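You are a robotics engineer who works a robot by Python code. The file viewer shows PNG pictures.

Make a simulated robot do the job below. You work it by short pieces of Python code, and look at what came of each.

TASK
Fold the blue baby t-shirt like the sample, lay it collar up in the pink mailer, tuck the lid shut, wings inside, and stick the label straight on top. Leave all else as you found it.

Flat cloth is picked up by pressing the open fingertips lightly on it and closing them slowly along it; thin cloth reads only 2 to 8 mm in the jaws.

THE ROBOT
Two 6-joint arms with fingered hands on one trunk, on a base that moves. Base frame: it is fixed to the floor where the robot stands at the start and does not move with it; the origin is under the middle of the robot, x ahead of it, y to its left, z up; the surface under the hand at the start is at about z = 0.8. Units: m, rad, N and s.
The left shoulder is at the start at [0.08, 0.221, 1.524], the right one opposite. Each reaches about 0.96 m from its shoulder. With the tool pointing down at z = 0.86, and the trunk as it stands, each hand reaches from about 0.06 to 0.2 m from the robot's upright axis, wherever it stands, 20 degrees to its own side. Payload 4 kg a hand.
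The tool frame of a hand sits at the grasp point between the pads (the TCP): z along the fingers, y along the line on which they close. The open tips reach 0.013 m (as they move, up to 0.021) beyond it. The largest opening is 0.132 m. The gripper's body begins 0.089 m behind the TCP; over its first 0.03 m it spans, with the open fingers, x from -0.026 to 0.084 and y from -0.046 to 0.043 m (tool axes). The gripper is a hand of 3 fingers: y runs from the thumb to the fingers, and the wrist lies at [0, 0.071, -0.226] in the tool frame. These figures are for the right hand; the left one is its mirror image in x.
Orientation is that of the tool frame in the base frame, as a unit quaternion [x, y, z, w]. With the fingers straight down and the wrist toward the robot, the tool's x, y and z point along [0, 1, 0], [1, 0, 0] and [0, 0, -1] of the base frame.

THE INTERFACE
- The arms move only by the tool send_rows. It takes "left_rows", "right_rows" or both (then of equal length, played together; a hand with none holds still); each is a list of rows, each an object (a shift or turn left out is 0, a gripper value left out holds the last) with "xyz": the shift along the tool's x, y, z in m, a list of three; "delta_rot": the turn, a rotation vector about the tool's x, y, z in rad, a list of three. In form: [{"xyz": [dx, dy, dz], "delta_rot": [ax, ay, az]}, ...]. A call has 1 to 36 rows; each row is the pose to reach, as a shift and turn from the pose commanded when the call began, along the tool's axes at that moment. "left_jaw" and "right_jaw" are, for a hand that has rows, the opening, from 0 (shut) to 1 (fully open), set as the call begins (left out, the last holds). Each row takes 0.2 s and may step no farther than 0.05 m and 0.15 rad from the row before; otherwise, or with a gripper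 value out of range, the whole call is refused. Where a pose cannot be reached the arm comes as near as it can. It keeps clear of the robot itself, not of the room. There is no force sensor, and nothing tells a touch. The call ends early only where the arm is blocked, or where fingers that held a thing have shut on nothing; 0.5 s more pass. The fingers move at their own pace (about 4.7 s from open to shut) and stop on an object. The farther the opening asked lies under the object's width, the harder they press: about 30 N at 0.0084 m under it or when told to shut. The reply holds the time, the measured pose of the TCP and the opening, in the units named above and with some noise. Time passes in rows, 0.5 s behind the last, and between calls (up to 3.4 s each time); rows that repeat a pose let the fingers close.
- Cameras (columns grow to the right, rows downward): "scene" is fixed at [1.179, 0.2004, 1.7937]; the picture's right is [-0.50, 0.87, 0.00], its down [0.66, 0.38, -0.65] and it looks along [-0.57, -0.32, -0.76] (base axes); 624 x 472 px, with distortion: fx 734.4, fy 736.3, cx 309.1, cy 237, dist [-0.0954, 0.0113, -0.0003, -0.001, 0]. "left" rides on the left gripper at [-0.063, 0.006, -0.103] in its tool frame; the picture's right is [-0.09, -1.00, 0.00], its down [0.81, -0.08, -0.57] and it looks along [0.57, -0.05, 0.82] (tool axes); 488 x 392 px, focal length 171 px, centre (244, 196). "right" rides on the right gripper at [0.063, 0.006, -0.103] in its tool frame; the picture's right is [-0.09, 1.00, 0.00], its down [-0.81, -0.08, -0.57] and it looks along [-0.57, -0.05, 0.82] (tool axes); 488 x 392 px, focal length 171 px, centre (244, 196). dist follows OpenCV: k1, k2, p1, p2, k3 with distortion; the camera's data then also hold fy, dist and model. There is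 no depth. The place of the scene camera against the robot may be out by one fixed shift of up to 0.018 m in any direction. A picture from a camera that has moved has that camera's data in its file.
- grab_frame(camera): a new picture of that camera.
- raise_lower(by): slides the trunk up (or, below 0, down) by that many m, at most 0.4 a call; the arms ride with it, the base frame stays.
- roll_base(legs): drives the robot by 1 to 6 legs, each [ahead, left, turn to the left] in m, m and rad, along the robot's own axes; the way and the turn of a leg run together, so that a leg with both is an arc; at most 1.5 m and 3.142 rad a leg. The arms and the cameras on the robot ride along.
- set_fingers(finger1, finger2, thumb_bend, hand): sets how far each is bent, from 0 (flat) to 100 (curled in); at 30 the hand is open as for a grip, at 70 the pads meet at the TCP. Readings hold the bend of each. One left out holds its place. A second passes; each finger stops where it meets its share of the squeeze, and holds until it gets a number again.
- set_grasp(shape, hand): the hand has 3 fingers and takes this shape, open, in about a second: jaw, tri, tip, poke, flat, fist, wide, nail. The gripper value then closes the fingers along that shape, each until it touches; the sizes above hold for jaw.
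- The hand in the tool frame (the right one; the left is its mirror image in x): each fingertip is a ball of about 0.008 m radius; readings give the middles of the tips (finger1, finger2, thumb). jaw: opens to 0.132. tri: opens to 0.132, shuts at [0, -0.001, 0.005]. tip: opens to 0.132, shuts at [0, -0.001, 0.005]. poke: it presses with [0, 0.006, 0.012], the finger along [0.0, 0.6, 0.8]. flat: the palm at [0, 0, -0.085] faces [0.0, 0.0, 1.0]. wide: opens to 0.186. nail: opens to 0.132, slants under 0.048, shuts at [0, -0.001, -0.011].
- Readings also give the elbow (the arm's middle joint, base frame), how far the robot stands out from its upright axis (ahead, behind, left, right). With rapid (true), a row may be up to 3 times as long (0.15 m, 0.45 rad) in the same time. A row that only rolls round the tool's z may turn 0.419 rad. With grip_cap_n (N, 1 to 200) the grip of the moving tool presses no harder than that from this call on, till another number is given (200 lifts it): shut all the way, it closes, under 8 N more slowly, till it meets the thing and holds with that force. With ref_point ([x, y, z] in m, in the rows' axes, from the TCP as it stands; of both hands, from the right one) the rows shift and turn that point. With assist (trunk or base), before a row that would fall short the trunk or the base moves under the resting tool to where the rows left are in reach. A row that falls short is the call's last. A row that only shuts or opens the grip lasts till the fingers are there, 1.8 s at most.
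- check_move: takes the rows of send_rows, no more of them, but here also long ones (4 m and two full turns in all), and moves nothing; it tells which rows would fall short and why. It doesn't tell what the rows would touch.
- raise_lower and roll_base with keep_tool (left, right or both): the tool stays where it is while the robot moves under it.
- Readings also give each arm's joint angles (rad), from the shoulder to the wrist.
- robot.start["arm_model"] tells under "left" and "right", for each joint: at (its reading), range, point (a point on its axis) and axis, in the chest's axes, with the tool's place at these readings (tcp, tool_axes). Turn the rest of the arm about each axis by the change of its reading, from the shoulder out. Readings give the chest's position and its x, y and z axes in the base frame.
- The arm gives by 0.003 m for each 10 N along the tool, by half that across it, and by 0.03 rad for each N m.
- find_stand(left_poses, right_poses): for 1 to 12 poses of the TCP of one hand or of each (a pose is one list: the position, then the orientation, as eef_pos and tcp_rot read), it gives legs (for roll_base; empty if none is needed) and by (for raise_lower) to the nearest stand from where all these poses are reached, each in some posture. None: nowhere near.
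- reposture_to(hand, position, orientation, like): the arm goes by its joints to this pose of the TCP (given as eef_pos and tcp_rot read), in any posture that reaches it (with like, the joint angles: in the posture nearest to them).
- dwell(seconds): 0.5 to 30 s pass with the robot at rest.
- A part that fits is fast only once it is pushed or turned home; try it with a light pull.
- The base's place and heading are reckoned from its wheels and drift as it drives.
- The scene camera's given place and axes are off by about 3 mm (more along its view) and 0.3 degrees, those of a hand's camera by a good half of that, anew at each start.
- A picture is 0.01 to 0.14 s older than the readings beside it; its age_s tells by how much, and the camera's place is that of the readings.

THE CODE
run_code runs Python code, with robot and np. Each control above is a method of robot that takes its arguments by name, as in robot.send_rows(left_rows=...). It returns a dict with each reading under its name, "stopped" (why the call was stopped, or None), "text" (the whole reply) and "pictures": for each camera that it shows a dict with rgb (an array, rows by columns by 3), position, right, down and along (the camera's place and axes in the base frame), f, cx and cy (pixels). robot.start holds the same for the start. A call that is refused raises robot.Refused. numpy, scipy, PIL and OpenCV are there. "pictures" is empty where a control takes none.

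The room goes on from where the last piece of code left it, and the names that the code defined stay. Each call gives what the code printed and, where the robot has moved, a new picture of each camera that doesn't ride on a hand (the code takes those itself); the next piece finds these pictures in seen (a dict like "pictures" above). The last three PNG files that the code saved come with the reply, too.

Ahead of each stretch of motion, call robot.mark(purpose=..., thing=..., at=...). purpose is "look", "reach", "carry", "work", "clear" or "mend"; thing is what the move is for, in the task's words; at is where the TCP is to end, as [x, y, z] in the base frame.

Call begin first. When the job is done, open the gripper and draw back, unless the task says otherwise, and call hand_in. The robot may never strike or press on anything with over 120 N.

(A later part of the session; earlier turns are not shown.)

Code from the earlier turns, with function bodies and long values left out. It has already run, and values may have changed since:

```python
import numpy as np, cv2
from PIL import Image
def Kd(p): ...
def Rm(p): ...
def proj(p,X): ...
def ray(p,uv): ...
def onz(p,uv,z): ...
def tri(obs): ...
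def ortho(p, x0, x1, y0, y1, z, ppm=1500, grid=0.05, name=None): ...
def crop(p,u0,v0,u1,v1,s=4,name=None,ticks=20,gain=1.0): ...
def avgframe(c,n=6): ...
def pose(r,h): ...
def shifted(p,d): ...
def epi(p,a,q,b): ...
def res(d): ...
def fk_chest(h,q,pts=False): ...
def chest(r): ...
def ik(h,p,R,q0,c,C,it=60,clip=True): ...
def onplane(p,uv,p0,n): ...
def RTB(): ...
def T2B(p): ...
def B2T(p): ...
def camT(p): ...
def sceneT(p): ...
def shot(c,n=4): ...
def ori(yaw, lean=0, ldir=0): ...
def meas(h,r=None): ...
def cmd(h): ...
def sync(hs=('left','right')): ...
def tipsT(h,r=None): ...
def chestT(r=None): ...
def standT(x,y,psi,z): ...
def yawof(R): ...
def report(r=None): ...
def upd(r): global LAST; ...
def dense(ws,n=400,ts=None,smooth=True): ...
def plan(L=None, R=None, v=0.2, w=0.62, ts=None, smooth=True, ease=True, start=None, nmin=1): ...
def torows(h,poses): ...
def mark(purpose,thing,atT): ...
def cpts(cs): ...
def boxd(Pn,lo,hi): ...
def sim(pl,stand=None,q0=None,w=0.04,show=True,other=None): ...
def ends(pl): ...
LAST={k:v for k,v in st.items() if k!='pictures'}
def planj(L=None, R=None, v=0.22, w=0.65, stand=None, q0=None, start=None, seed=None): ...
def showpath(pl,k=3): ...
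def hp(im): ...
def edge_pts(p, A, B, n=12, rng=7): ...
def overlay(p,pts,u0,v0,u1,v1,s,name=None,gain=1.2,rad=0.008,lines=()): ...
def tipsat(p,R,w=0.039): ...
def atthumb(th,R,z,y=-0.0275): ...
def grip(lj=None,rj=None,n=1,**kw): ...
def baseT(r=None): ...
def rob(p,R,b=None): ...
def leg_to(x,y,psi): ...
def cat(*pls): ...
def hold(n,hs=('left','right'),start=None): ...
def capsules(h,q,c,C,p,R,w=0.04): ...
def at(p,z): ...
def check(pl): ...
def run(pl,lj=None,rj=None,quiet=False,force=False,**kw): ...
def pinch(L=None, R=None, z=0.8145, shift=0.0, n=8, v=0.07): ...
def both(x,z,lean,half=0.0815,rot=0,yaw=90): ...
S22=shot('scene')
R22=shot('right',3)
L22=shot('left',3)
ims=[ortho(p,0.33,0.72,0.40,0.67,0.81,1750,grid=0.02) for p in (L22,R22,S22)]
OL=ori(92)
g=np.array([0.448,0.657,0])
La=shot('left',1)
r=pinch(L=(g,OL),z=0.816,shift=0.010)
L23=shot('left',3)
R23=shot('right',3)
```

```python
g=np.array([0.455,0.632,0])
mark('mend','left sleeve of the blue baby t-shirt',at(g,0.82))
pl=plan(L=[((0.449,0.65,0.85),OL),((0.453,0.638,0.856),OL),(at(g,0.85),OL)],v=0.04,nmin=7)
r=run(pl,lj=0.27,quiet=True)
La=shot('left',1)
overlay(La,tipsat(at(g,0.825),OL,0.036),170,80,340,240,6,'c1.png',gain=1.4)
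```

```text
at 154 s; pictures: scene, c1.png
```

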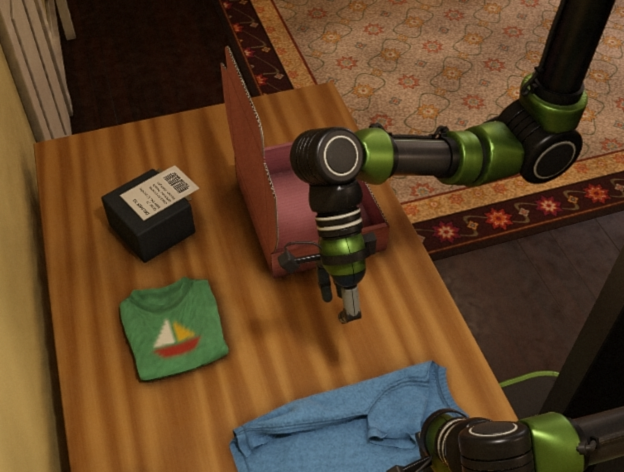

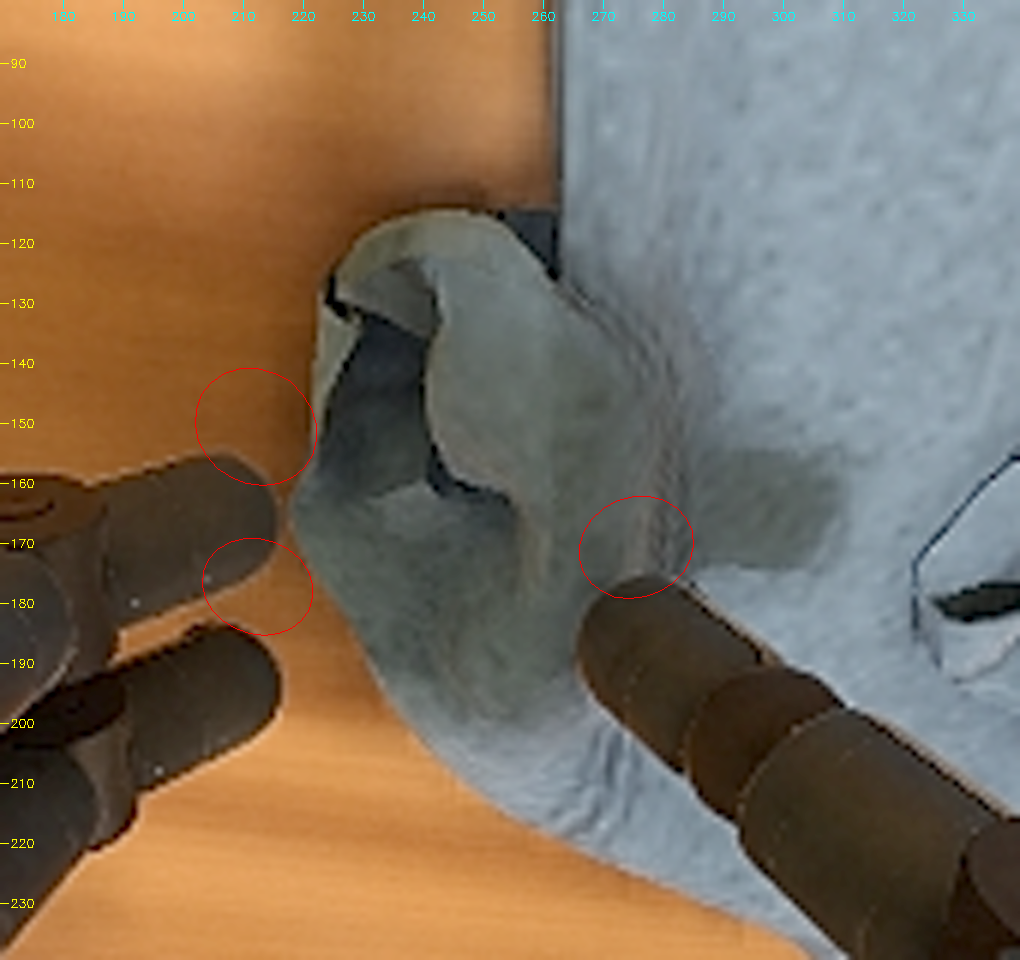

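```python
g=np.array([0.455,0.639,0])
mark('reach','left sleeve of the blue baby t-shirt',at(g,0.818))
r=pinch(L=(g,OL),z=0.818,shift=0.008,n=9)
print(r['left_fingertips'])
L23=shot('left',2)
crop(L23,180,90,340,250,6,'c1.png',gain=1.5)
```

```text
press mm {'left': np.float64(0.0)}
t 157.4 stopped None
left T [0.455  0.6305 0.818 ] yaw 92.2 z [-0.  0. -1.] err mm [-0.3 -0.5  0. ] rot 0.006 w 0.0 bend [71.0, 72.0, 69.0] q [-0.04 -0.2   0.    1.81  0.7  -1.56  1.65]
right T [0.4993 0.3594 0.9197] yaw -90.1 z [-0. -0. -1.] err mm [-0.7 -0.6 -0.3] rot 0.003 w 0.0238 bend [63.0, 63.0, 63.0] q [-0.05 -0.06  0.    1.97  0.72 -1.79  1.84]
[[-0.0118, 0.0044, 0.0051], [0.0122, 0.0014, 0.0051], [-0.0004, -0.0099, 0.0041]]
at 157 s; pictures: scene, c1.png
```

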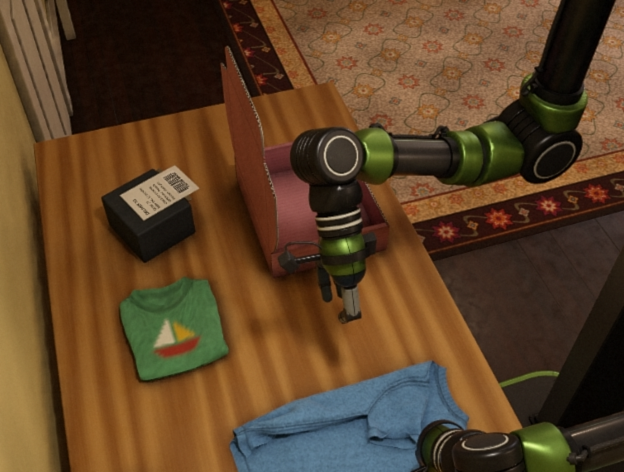

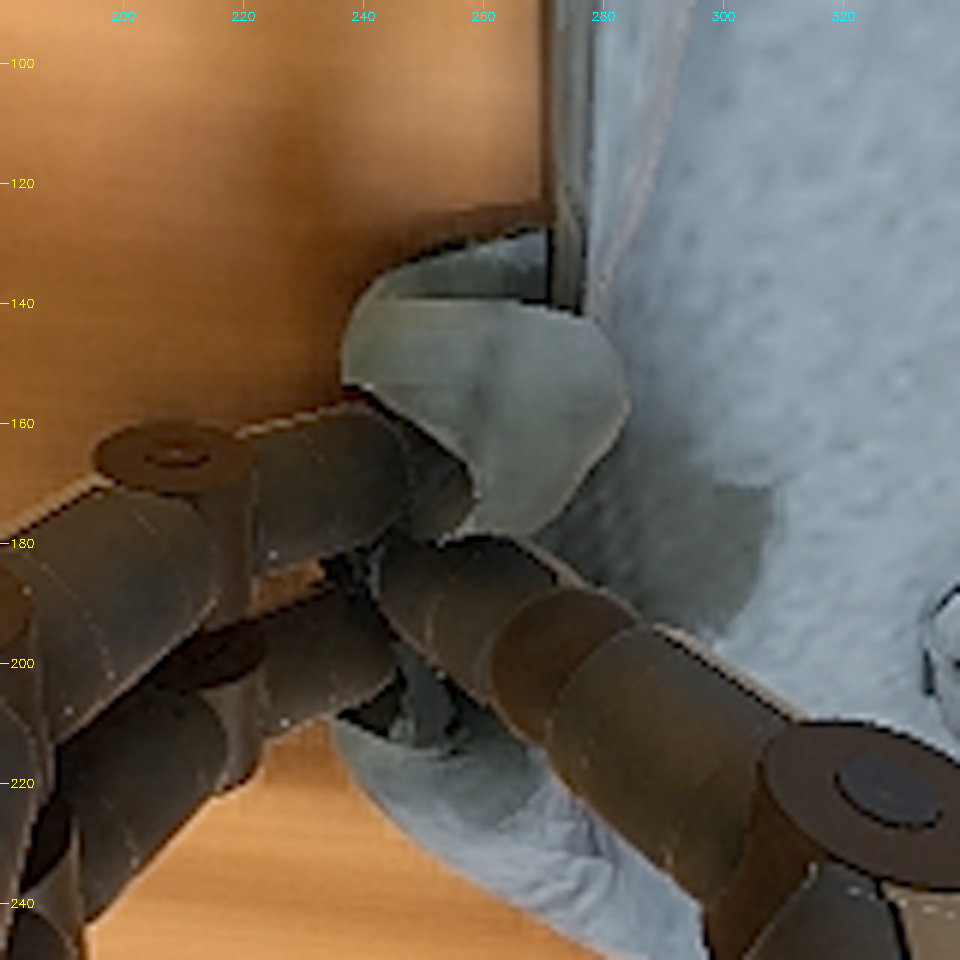

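```python
W=[((0.455,0.622,0.848),ori(92,7,90)),((0.455,0.588,0.866),ori(92,18,90)),((0.455,0.556,0.853),ori(92,26,90)),((0.455,0.545,0.84),ori(92,28,90))]
pl=plan(L=W,v=0.07);sim(pl,w=0)
mark('work','fold the left side of the blue baby t-shirt',W[-1][0])
r=run(pl)
S24=shot('scene');R24=shot('right',3);L24=shot('left',3)
crop(L24,150,20,400,280,4,'c3.png',ticks=20,gain=1.3)
ims=[ortho(p,0.33,0.66,0.41,0.67,0.81,1750,grid=0.02) for p in (L24,R24,S24)]
Image.fromarray(np.hstack(ims)).save('o.png')
```

```text
rows 10 {'left-table': (0.034, (9, 'th')), 'arms': (0.041, (9, 'neck', 'th'))}
  left ikerr 0.0000 min [-0.6  -0.19  1.71  0.16 -1.61  1.67] max [-0.06 -0.02  1.92  0.67 -1.55  2.21] end [-0.6  -0.02  1.71  0.16 -1.55  2.21] maxstep 0.08
t 159.9 stopped None
left T [0.4554 0.5437 0.8402] yaw 92.2 z [-0.    0.47 -0.88] err mm [ 0.4 -1.3  0.2] rot 0.004 w 0.0 bend [71.0, 72.0, 69.0] q [-0.61 -0.03  0.    1.72  0.16 -1.56  2.21]
right T [0.4993 0.3591 0.9196] yaw -90.1 z [-0. -0. -1.] err mm [-0.7 -0.9 -0.4] rot 0.003 w 0.0238 bend [63.0, 63.0, 63.0] q [-0.05 -0.06  0.    1.97  0.72 -1.79  1.84]
at 161 s; pictures: scene, c3.png, o.png
```

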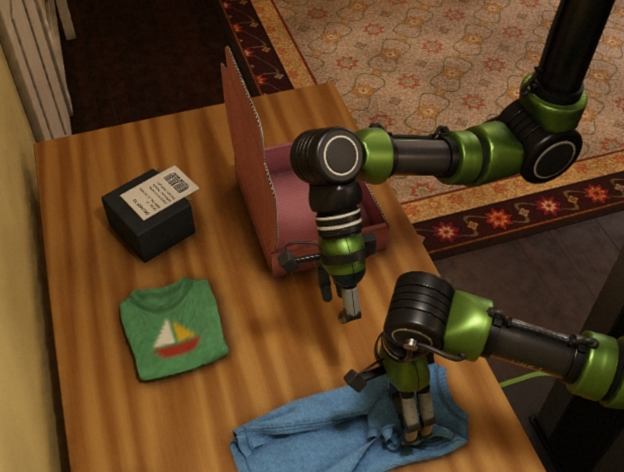

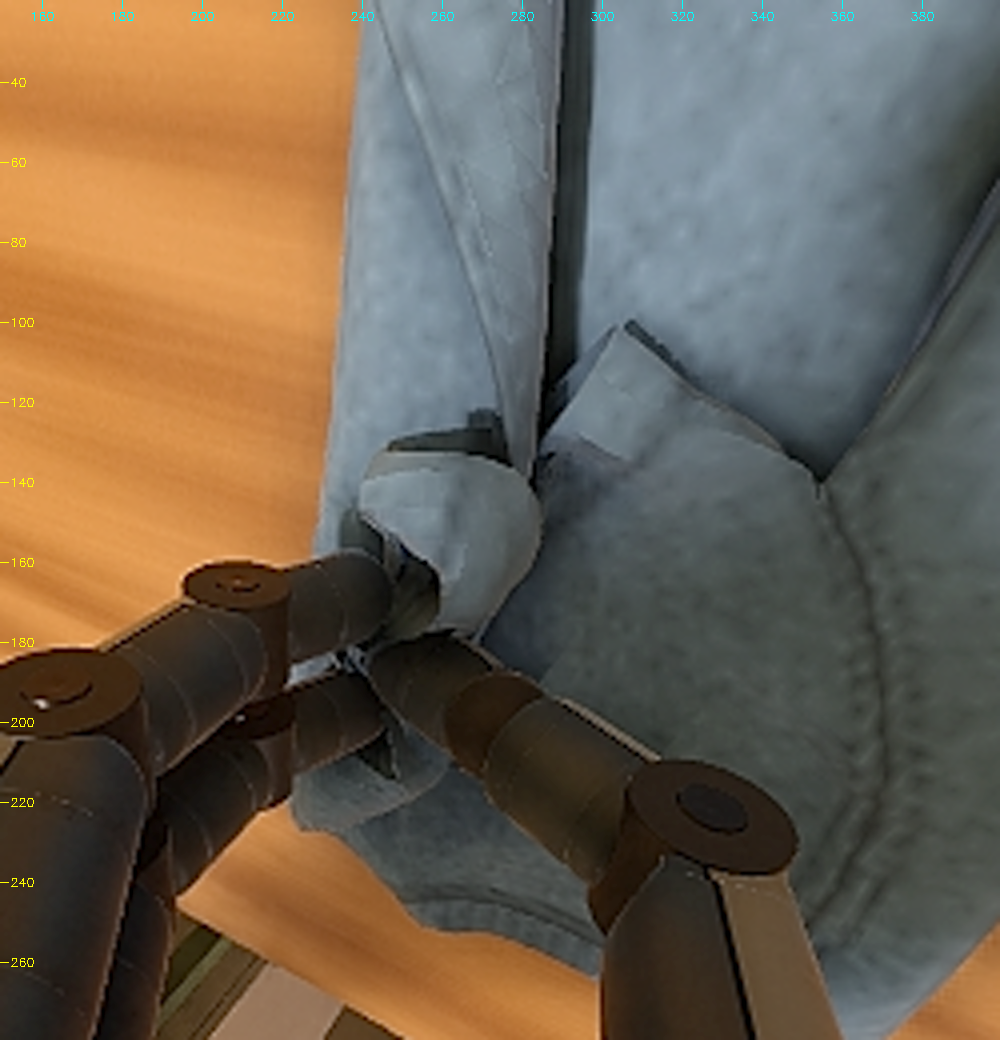

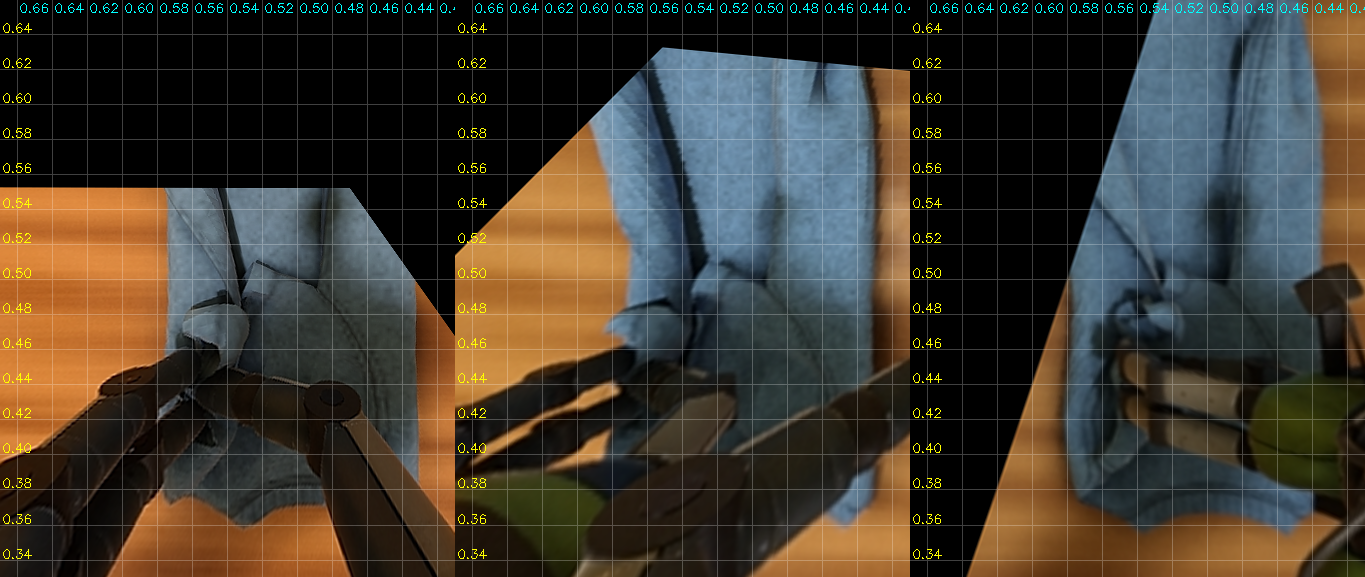

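```python
p1=plan(L=[((0.455,0.538,0.838),ori(92,28,90))],nmin=5,ease=False)
p2=plan(L=[((0.46,0.522,0.878),ori(92,22,90)),((0.55,0.57,0.90),ori(91,8,90)),((0.625,0.59,0.88),ori(90))],start=ends(p1),v=0.14)
pl=cat(p1,p2);sim(pl,w=0.025)
mark('clear','left sleeve of the blue baby t-shirt',(0.625,0.59,0.88))
r=run(pl,lj=0.17)
S25=shot('scene');R25=shot('right',3);L25=shot('left',3)
ims=[ortho(p,0.33,0.72,0.41,0.67,0.81,1750,grid=0.02) for p in (L25,R25,S25)]
Image.fromarray(np.hstack(ims)).save('o.png')
crop(L25,150,20,420,310,3,'c3.png',ticks=20,gain=1.2)
```

```text
rows 15 {'left-table': (0.026, (4, 'th')), 'arms': (0.025, (5, 'neck', 'th'))}
  left ikerr 0.0000 min [-0.62 -0.02  1.43  0.16 -1.67  1.74] max [-0.11  0.28  1.84  0.69 -1.54  2.23] end [-0.11  0.28  1.43  0.69 -1.61  1.74] maxstep 0.11
t 164.3 stopped None
left T [0.6251 0.5901 0.8788] yaw 90.1 z [-0.  0. -1.] err mm [ 0.1  0.1 -1.2] rot 0.005 w 0.0241 bend [63.0, 63.0, 63.0] q [-0.11  0.26  0.    1.45  0.7  -1.62  1.74]
right T [0.4994 0.3593 0.9196] yaw -90.1 z [-0. -0. -1.] err mm [-0.6 -0.7 -0.4] rot 0.003 w 0.0238 bend [63.0, 63.0, 63.0] q [-0.05 -0.07  0.    1.98  0.72 -1.79  1.84]
at 164 s; pictures: scene, o.png, c3.png
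```

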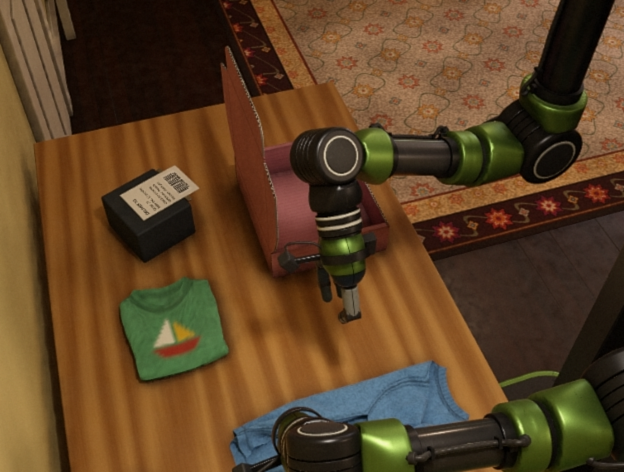

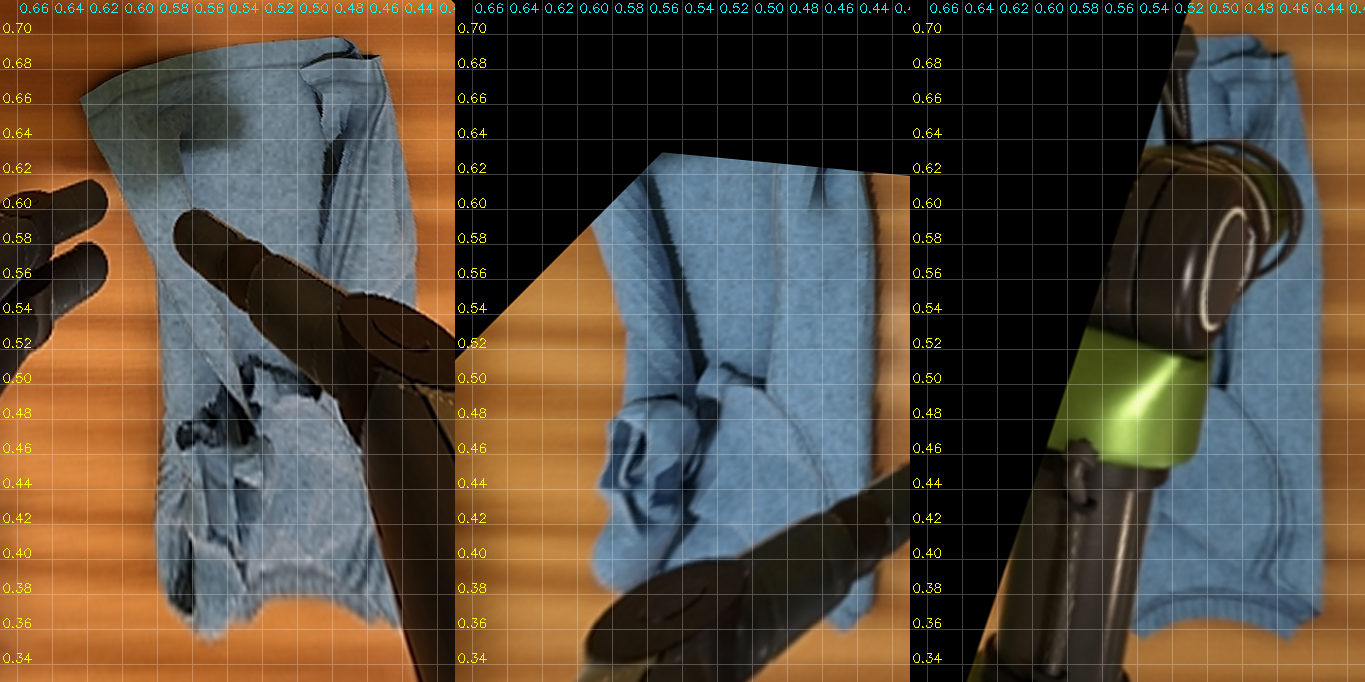

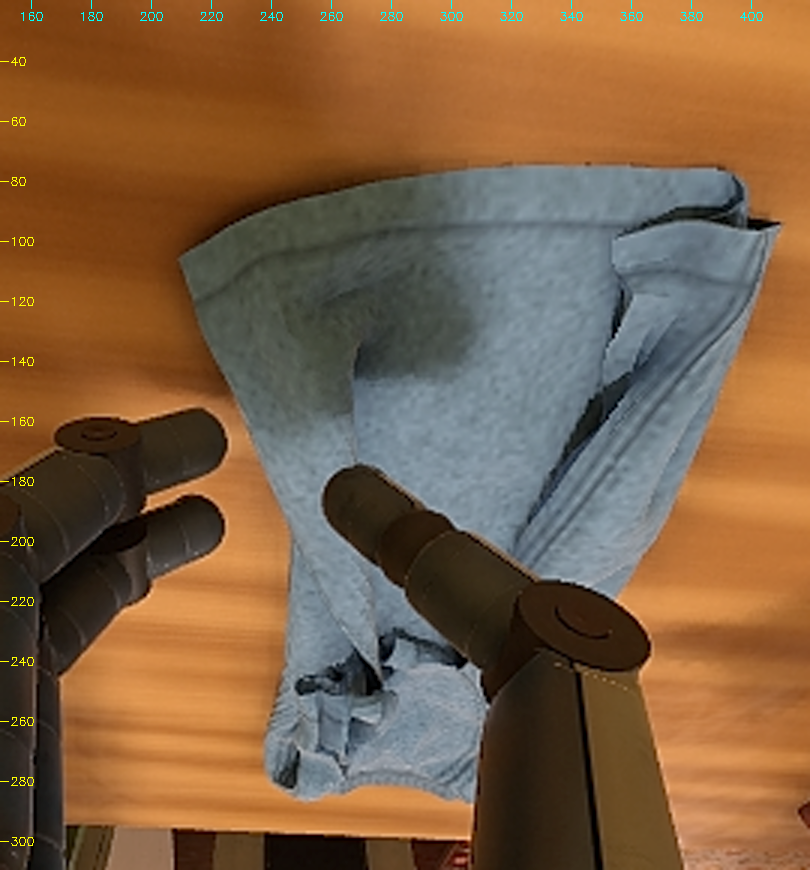

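```python
OL=ori(112);g=np.array([0.654,0.596,0])
mark('reach','left hem corner of the blue baby t-shirt',at(g,0.8145))
r=run(plan(L=[((0.648,0.594,0.858),ori(105)),(at(g,0.838),OL)],v=0.1),lj=0.14,quiet=True)
La=shot('left',1)
overlay(La,tipsat(at(g,0.81),OL,0.0185),170,100,320,230,6,'c1.png',gain=1.4)
```

```text
at 166 s; pictures: scene, c1.png
```

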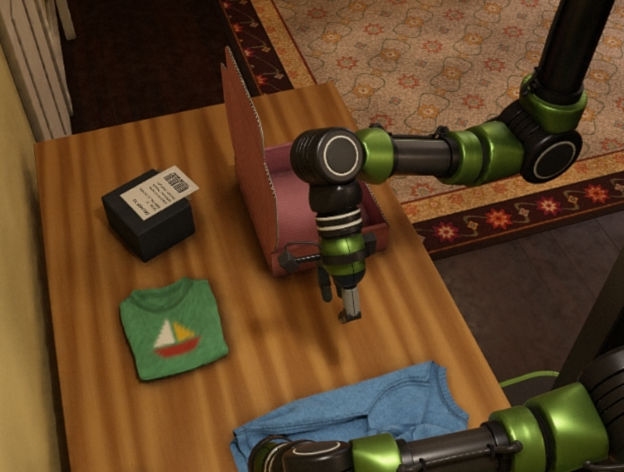

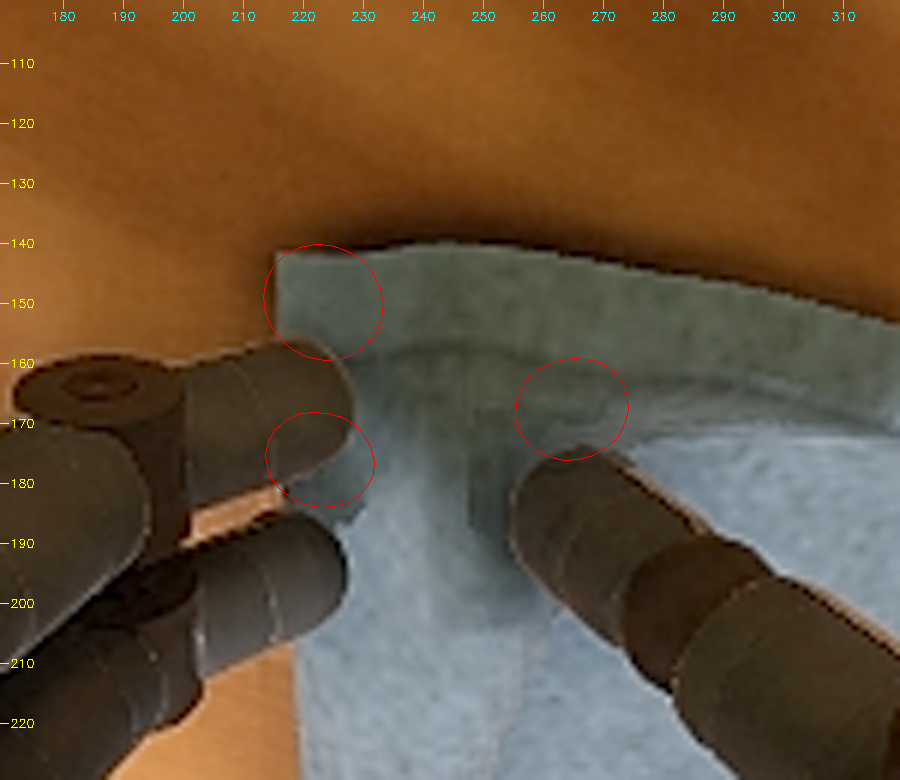

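```python
def held(h):
    f=np.array(LAST[h+'_fingertips']);return round(float((f[0,1]+f[1,1])/2-f[2,1]),4)
r=pinch(L=(np.array([0.653,0.596,0]),OL),z=0.814,shift=0.0,n=1)
print(r['left_fingertips'],held('left'))
L26=shot('left',2)
crop(L26,170,100,320,230,6,'c1.png',gain=1.4)
if held('left')>0.006:
    W=[((0.657,0.592,0.84),ori(108,8,90)),((0.664,0.568,0.85),ori(99,20,90)),((0.669,0.541,0.83),ori(93,28,90))]
    pl=plan(L=W,v=0.06);sim(pl,w=0)
    mark('work','fold the left side of the blue baby t-shirt',W[-1][0])
    r=run(pl)
    L26=shot('left',3);S26=shot('scene')
    crop(L26,130,100,400,340,4,'c2.png',gain=1.3)
    ortho(L26,0.36,0.72,0.41,0.67,0.81,2200,grid=0.02,name='o.png')
```

```text
press mm {'left': np.float64(2.2)}
t 168.6 stopped None
left T [0.6536 0.5951 0.8163] yaw 111.9 z [ 0.  0. -1.] err mm [ 0.6 -0.9  2.3] rot 0.003 w 0.0 bend [72.0, 71.0, 71.0] q [-0.11  0.28  0.    1.24  0.65 -1.23  1.93]
right T [0.4994 0.3591 0.9196] yaw -90.1 z [ 0. -0. -1.] err mm [-0.6 -0.9 -0.4] rot 0.003 w 0.0238 bend [63.0, 63.0, 63.0] q [-0.05 -0.06  0.    1.97  0.72 -1.79  1.84]
[[-0.0125, 0.0042, 0.0047], [0.0116, 0.0035, 0.0051], [0.0003, -0.0081, 0.0044]] 0.0119
rows 9 {'left-table': (0.024, (8, 'th'))}
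  left ikerr 0.0000 min [-0.39  0.3   0.88  0.19 -1.39  1.93] max [-0.12  0.56  1.27  0.62 -1.24  1.98] end [-0.39  0.56  0.88  0.19 -1.33  1.97] maxstep 0.09
t 171.3 stopped None
left T [0.6694 0.5401 0.8292] yaw 93.6 z [-0.    0.47 -0.88] err mm [ 0.4 -0.9 -0.8] rot 0.004 w 0.0 bend [72.0, 72.0, 71.0] q [-0.4   0.54  0.    0.92  0.18 -1.34  1.98]
right T [0.4992 0.3591 0.9196] yaw -90.1 z [-0. -0. -1.] err mm [-0.8 -0.9 -0.4] rot 0.003 w 0.0238 bend [63.0, 63.0, 63.0] q [-0.05 -0.07  0.    1.98  0.72 -1.79  1.84]
at 172 s; pictures: scene, c1.png, c2.png, o.png
```

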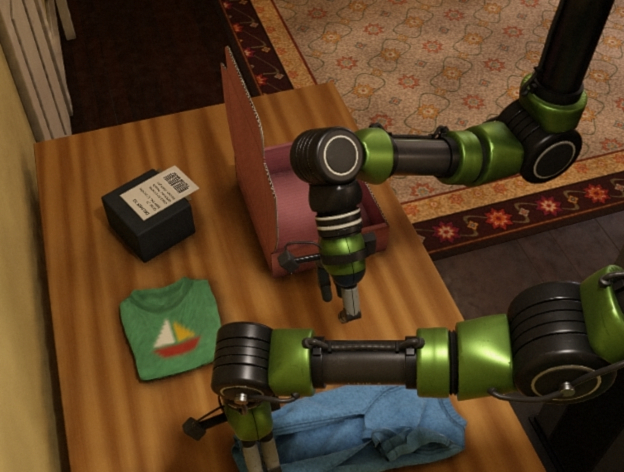

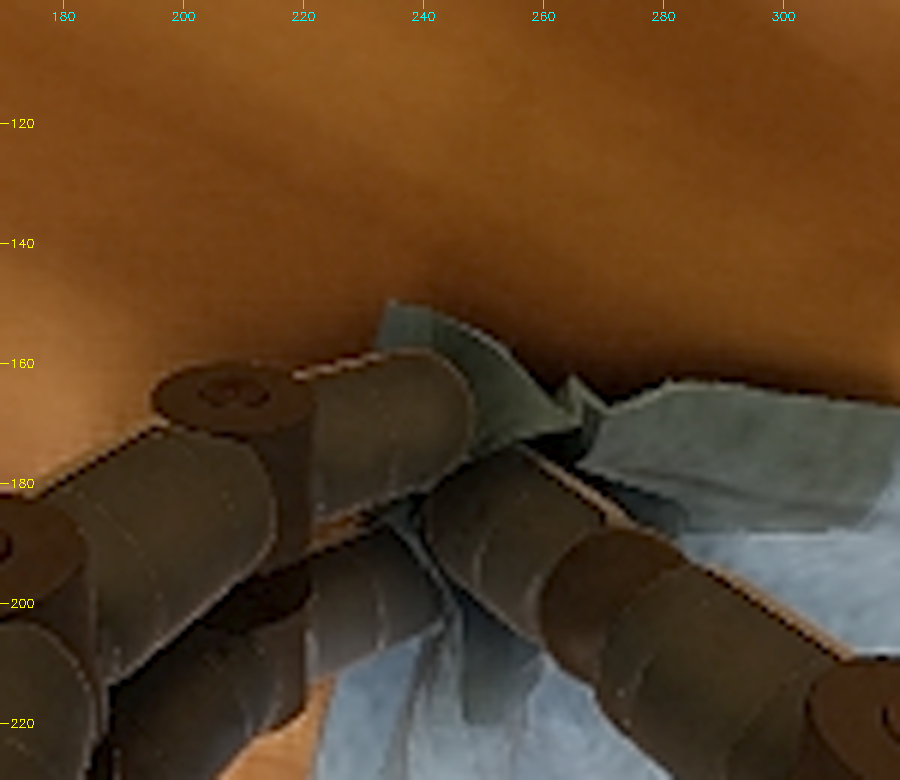

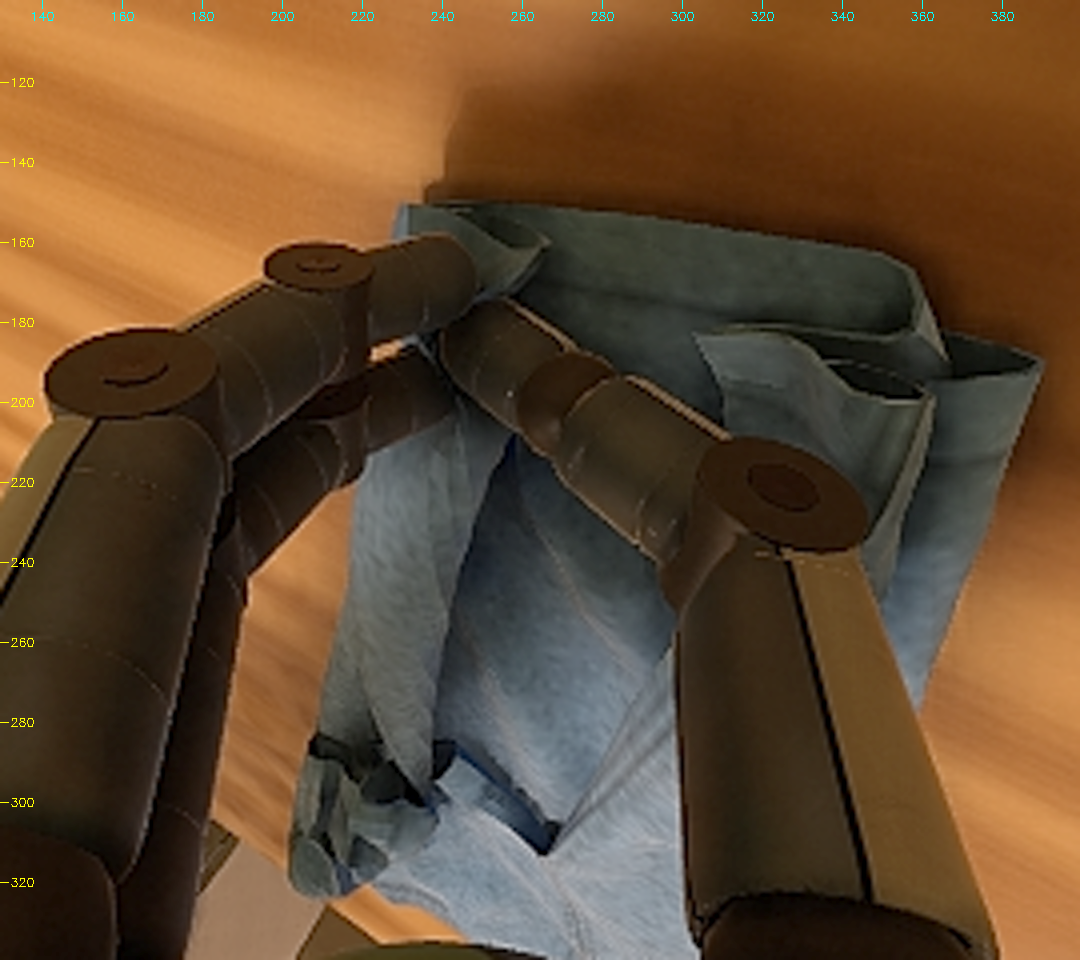

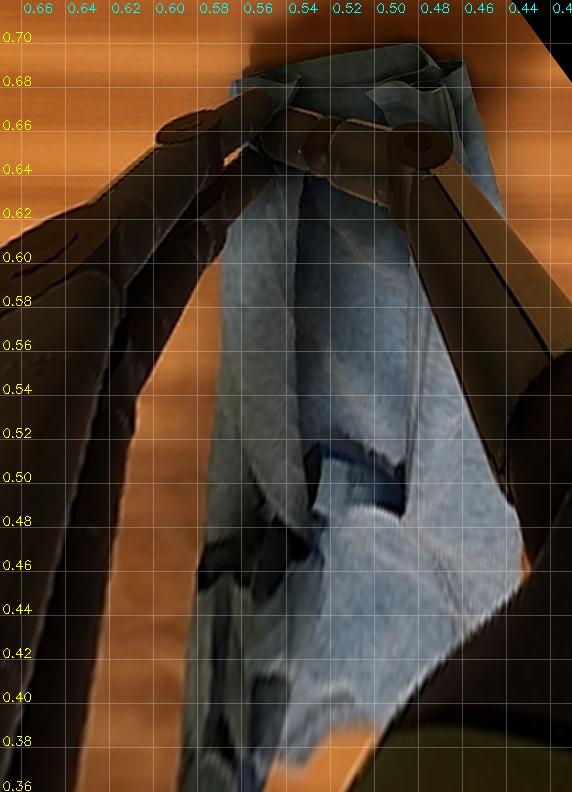

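```python
p1=plan(L=[((0.669,0.538,0.827),ori(92,18,90))],nmin=5,ease=False)
p2=plan(L=[((0.667,0.53,0.862),ori(91,12,90)),((0.56,0.55,0.90),ori(90)),((0.455,0.56,0.885),ori(90))],start=ends(p1),v=0.14)
pl=cat(p1,p2);sim(pl,w=0.025)
mark('reach','left cuff of the blue baby t-shirt',(0.455,0.56,0.885))
r=run(pl,lj=0.18)
S27=shot('scene');R27=shot('right',3);L27=shot('left',3)
ims=[ortho(p,0.33,0.72,0.41,0.67,0.81,1750,grid=0.02) for p in (L27,R27,S27)]
Image.fromarray(np.hstack(ims)).save('o.png')
crop(L27,190,90,340,230,6,'c3.png',ticks=10,gain=1.4)
crop(R27,60,130,160,230,9,'c2.png',ticks=10,gain=1.3)
```

```text
rows 16 {'left-table': (0.02, (0, 'th'))}
  left ikerr 0.0000 min [-0.38 -0.16  0.9   0.22 -1.63  1.86] max [-0.22  0.54  1.96  0.68 -1.33  1.95] end [-0.26 -0.16  1.96  0.67 -1.59  1.91] maxstep 0.16
t 175.6 stopped None
left T [0.4549 0.5594 0.8848] yaw 90.3 z [-0. -0. -1.] err mm [-0.1 -0.6 -0.2] rot 0.007 w 0.024 bend [63.0, 63.0, 63.0] q [-0.26 -0.17  0.    1.97  0.67 -1.59  1.92]
right T [0.4992 0.3594 0.9197] yaw -90.1 z [-0. -0. -1.] err mm [-0.8 -0.6 -0.3] rot 0.003 w 0.0238 bend [63.0, 63.0, 63.0] q [-0.05 -0.06  0.    1.97  0.72 -1.79  1.84]
at 176 s; pictures: scene, o.png, c3.png, c2.png
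```

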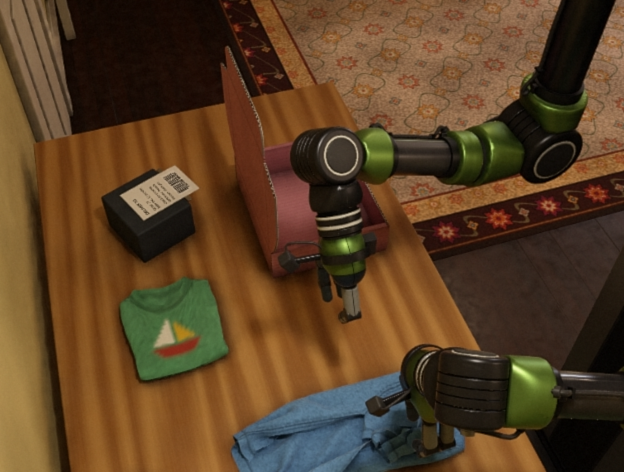

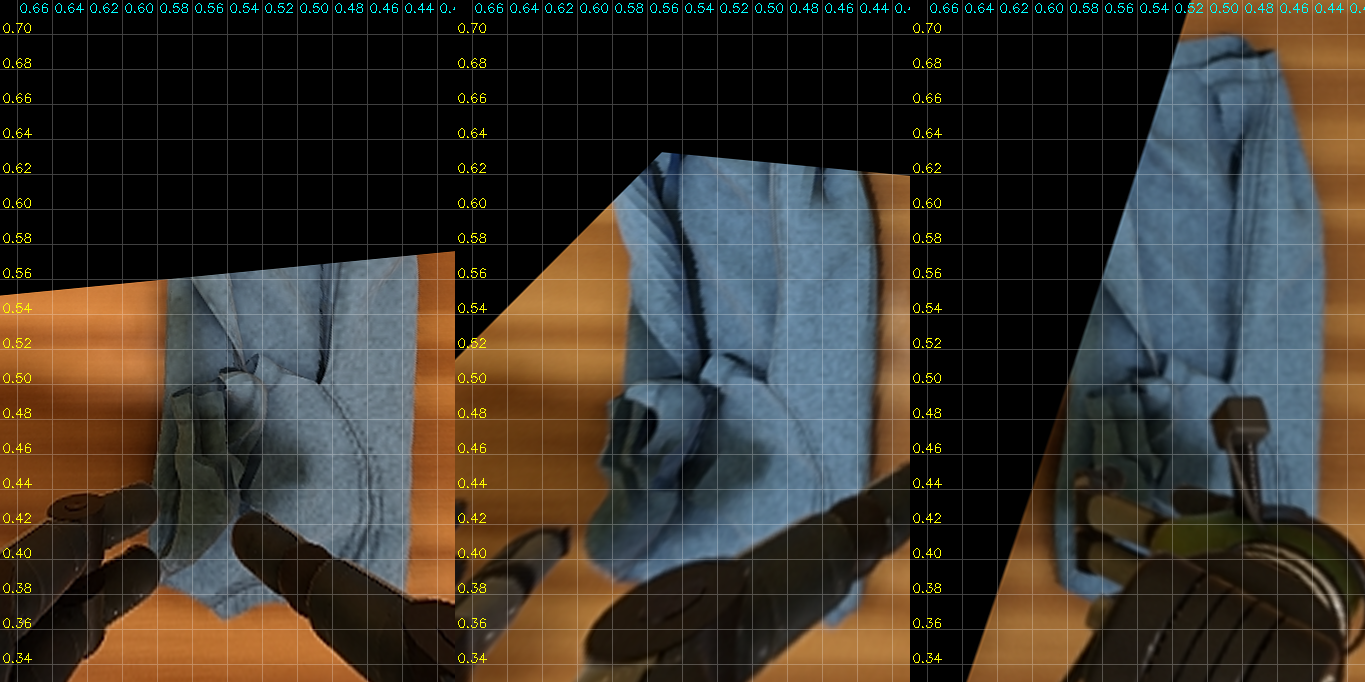

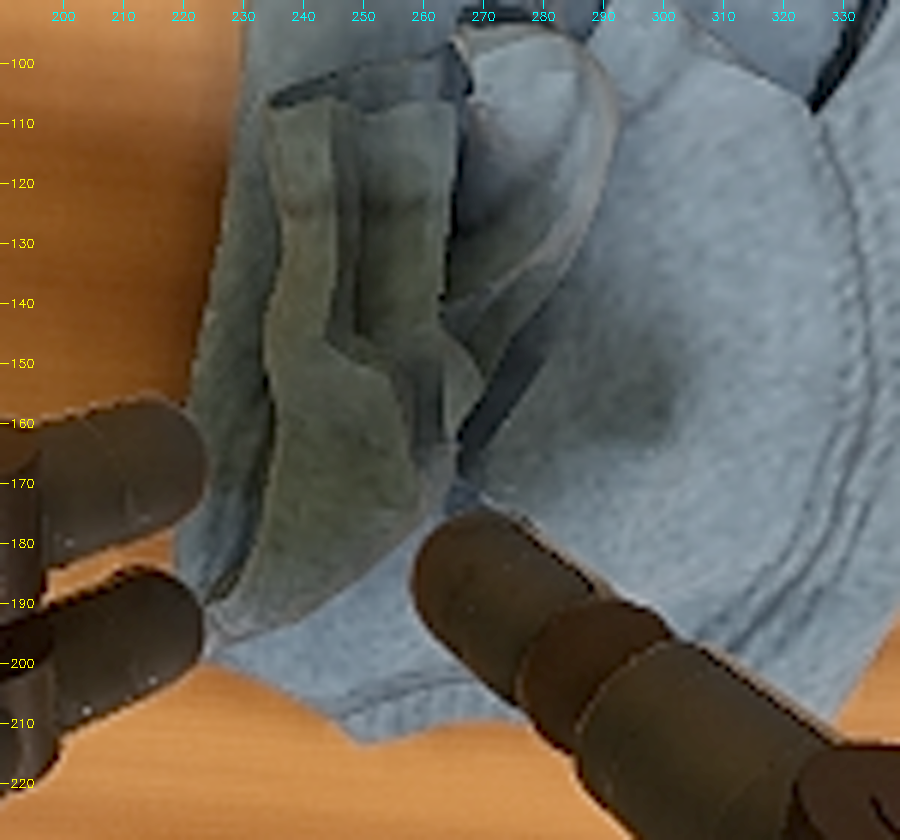

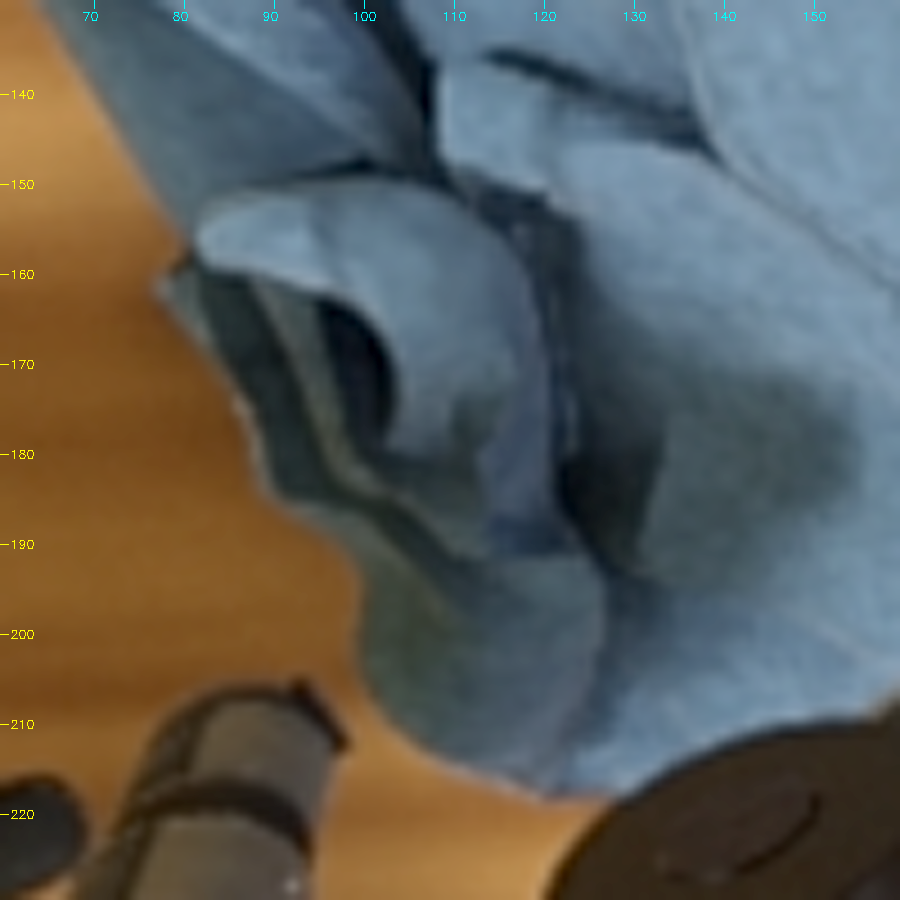

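```python
print(tri([(L27,(235,107)),(R27,(77,161))]))
print(tri([(L27,(245,106.5)),(R27,(77,161))]))
print(tri([(L27,(244,146)),(R27,(90,184))]))
print(tri([(L27,(266,97)),(R27,(82,156))]))
print(tri([(L27,(263,144)),(R27,(101,182))]))
print(tri([(L27,(292,108)),(R27,(117,157))]))
print(tri([(L27,(325,108)),(R27,(139,147))]))
crop(S27,350,405,470,472,9,'c1.png',ticks=10,gain=1.6)
```

```text
(array([0.49468932, 0.57052241, 0.82052366]), array([0.0003, 0.0003]))
(array([0.49712939, 0.56212814, 0.82830168]), array([0.0002, 0.0002]))
(array([0.46698555, 0.56008075, 0.83409456]), array([0.0007, 0.0007]))
(array([0.50511131, 0.54654039, 0.83377425]), array([0.001, 0.001]))
(array([0.4698234 , 0.54331448, 0.83498092]), array([0.0002, 0.0002]))
(array([0.49628779, 0.51994782, 0.81800035]), array([0.0025, 0.0025]))
(array([0.50157062, 0.48961371, 0.8133904 ]), array([0.0005, 0.0005]))
at 176 s; pictures: c1.png
```

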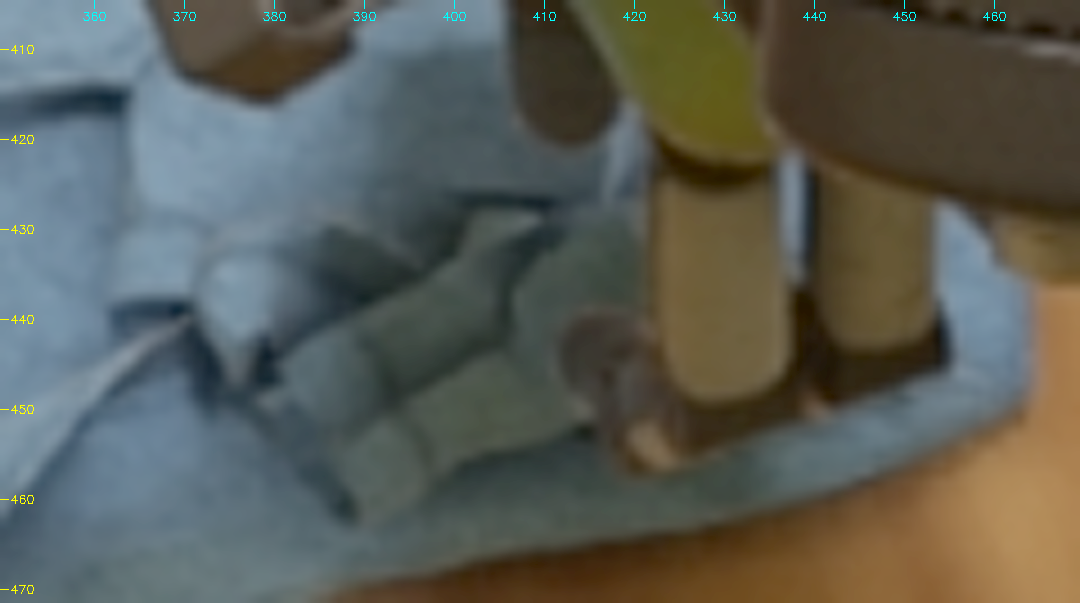

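```python
OL=ori(100)
mark('reach','left cuff of the blue baby t-shirt',(0.484,0.558,0.829))
r=run(plan(L=[((0.48,0.558,0.862),OL),((0.484,0.558,0.829),OL)],v=0.06),lj=0.27,quiet=True)
La=shot('left',1)
r=grip(lj=0)
print(r['left_fingertips'],held('left'))
L28=shot('left',2)
Image.fromarray(np.hstack([crop(La,180,110,330,250,4,gain=1.5),crop(L28,180,110,330,250,4,gain=1.5)])).save('c1.png')
W=[((0.486,0.548,0.848),ori(92,6,90)),((0.483,0.525,0.853),ori(78,14,90)),((0.478,0.50,0.833),ori(62,20,90))]
pl=plan(L=W,v=0.06);sim(pl,w=0);print(check(pl))
```

```text
t 179.6 stopped None
left T [0.4836 0.5577 0.8284] yaw 100.1 z [-0.  0. -1.] err mm [-0.4 -0.3 -0.6] rot 0.003 w 0.0 bend [71.0, 71.0, 70.0] q [-0.26 -0.13  0.    1.77  0.64 -1.36  1.95]
right T [0.4993 0.3593 0.9196] yaw -90.1 z [-0. -0. -1.] err mm [-0.7 -0.7 -0.4] rot 0.003 w 0.0238 bend [63.0, 63.0, 63.0] q [-0.05 -0.06  0.    1.97  0.72 -1.79  1.84]
[[-0.0114, 0.0044, 0.0054], [0.0121, 0.0052, 0.0064], [0.0, -0.0071, 0.005]] 0.0119
rows 8 {'left-table': (0.036, (7, 'th')), 'arms': (0.006, (7, 'neck', 'th'))}
  left ikerr 0.0000 min [-0.56 -0.1   1.5   0.41 -1.75  1.75] max [-0.27  0.14  1.77  0.62 -1.39  1.96] end [-0.56  0.14  1.5   0.41 -1.75  1.75] maxstep 0.08
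True
at 180 s; pictures: scene, c1.png
```

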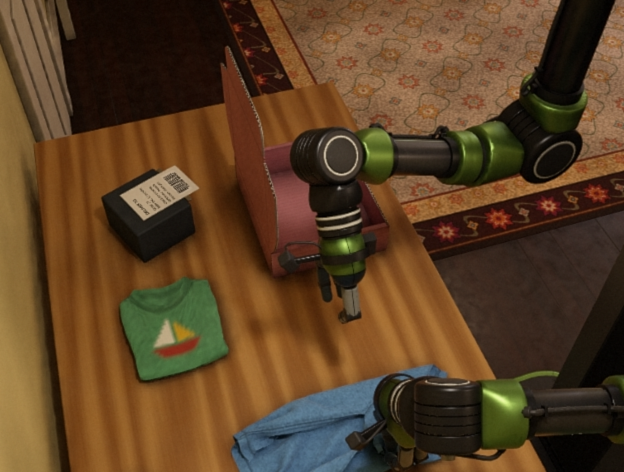

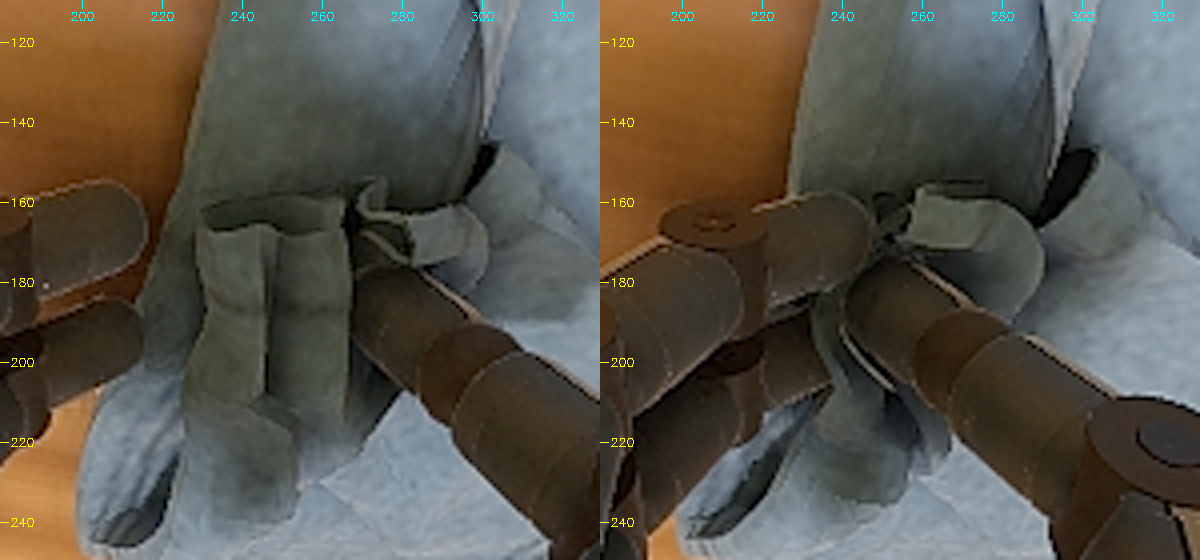

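```python
W=[((0.486,0.548,0.848),ori(92,6,90)),((0.483,0.525,0.853),ori(78,14,90)),((0.478,0.50,0.833),ori(62,20,90))]
WR=[((0.48,0.348,0.915),ori(-98)),((0.45,0.335,0.905),ori(-110)),((0.42,0.33,0.895),ori(-124))]
pl=plan(L=W,R=WR,v=0.06);sim(pl,w=0.02)
mark('work','lay the left sleeve of the blue baby t-shirt flat',W[-1][0])
r=run(pl,quiet=True)
L29=shot('left',2)
p1=plan(L=[((0.478,0.493,0.832),ori(62,16,90))],nmin=5,ease=False)
p2=plan(L=[((0.478,0.488,0.868),ori(66,12,90)),((0.44,0.55,0.90),ori(100,3,90)),((0.40,0.585,0.89),ori(130))],start=ends(p1),v=0.15)
pl=cat(p1,p2);sim(pl,w=0.03)
mark('clear','left sleeve of the blue baby t-shirt',(0.40,0.585,0.89))
r=run(pl,lj=0.2)
S30=shot('scene');R30=shot('right',3);L30=shot('left',3)
ims=[ortho(p,0.33,0.72,0.39,0.65,0.812,1750,grid=0.02) for p in (L30,R30,S30)]
Image.fromarray(np.hstack(ims)).save('o.png')
crop(L30,200,0,488,260,4,'c3.png',ticks=20,gain=1.2)
crop(S30,215,340,480,472,4,'c1.png',gain=1.3)
```

```text
rows 9 {'left-table': (0.033, (8, 'th')), 'arms': (0.037, (8, 'palm', 'th'))}
  left ikerr 0.0000 min [-0.56 -0.1   1.5   0.41 -1.75  1.75] max [-0.27  0.14  1.77  0.62 -1.39  1.96] end [-0.56  0.14  1.5   0.41 -1.75  1.75] maxstep 0.07
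  right ikerr 0.0000 min [-0.04 -0.39  1.97  0.57 -1.78  1.85] max [ 0.01 -0.07  2.18  0.71 -1.38  2.18] end [-0.   -0.39  2.18  0.57 -1.38  2.18] maxstep 0.07
rows 17 {'left-table': (0.032, (0, 'th')), 'arms': (0.032, (6, 'th', 'th'))}
  left ikerr 0.0000 min [-0.56 -0.43  1.51  0.37 -1.75  1.72] max [-0.33  0.14  2.19  0.55 -1.17  2.55] end [-0.33 -0.43  2.19  0.37 -1.17  2.55] maxstep 0.10
t 187.2 stopped None
left T [0.3999 0.5845 0.8899] yaw 130.1 z [ 0. -0. -1.] err mm [-0.1 -0.5 -0.1] rot 0.005 w 0.0269 bend [62.0, 62.0, 62.0] q [-0.34 -0.44  0.    2.2   0.37 -1.16  2.56]
right T [0.4188 0.3304 0.8945] yaw -124.4 z [-0.  0. -1.] err mm [-1.2  0.4 -0.5] rot 0.006 w 0.0238 bend [63.0, 63.0, 63.0] q [-0.   -0.4   0.    2.19  0.57 -1.37  2.18]
at 187 s; pictures: scene, o.png, c3.png, c1.png
```

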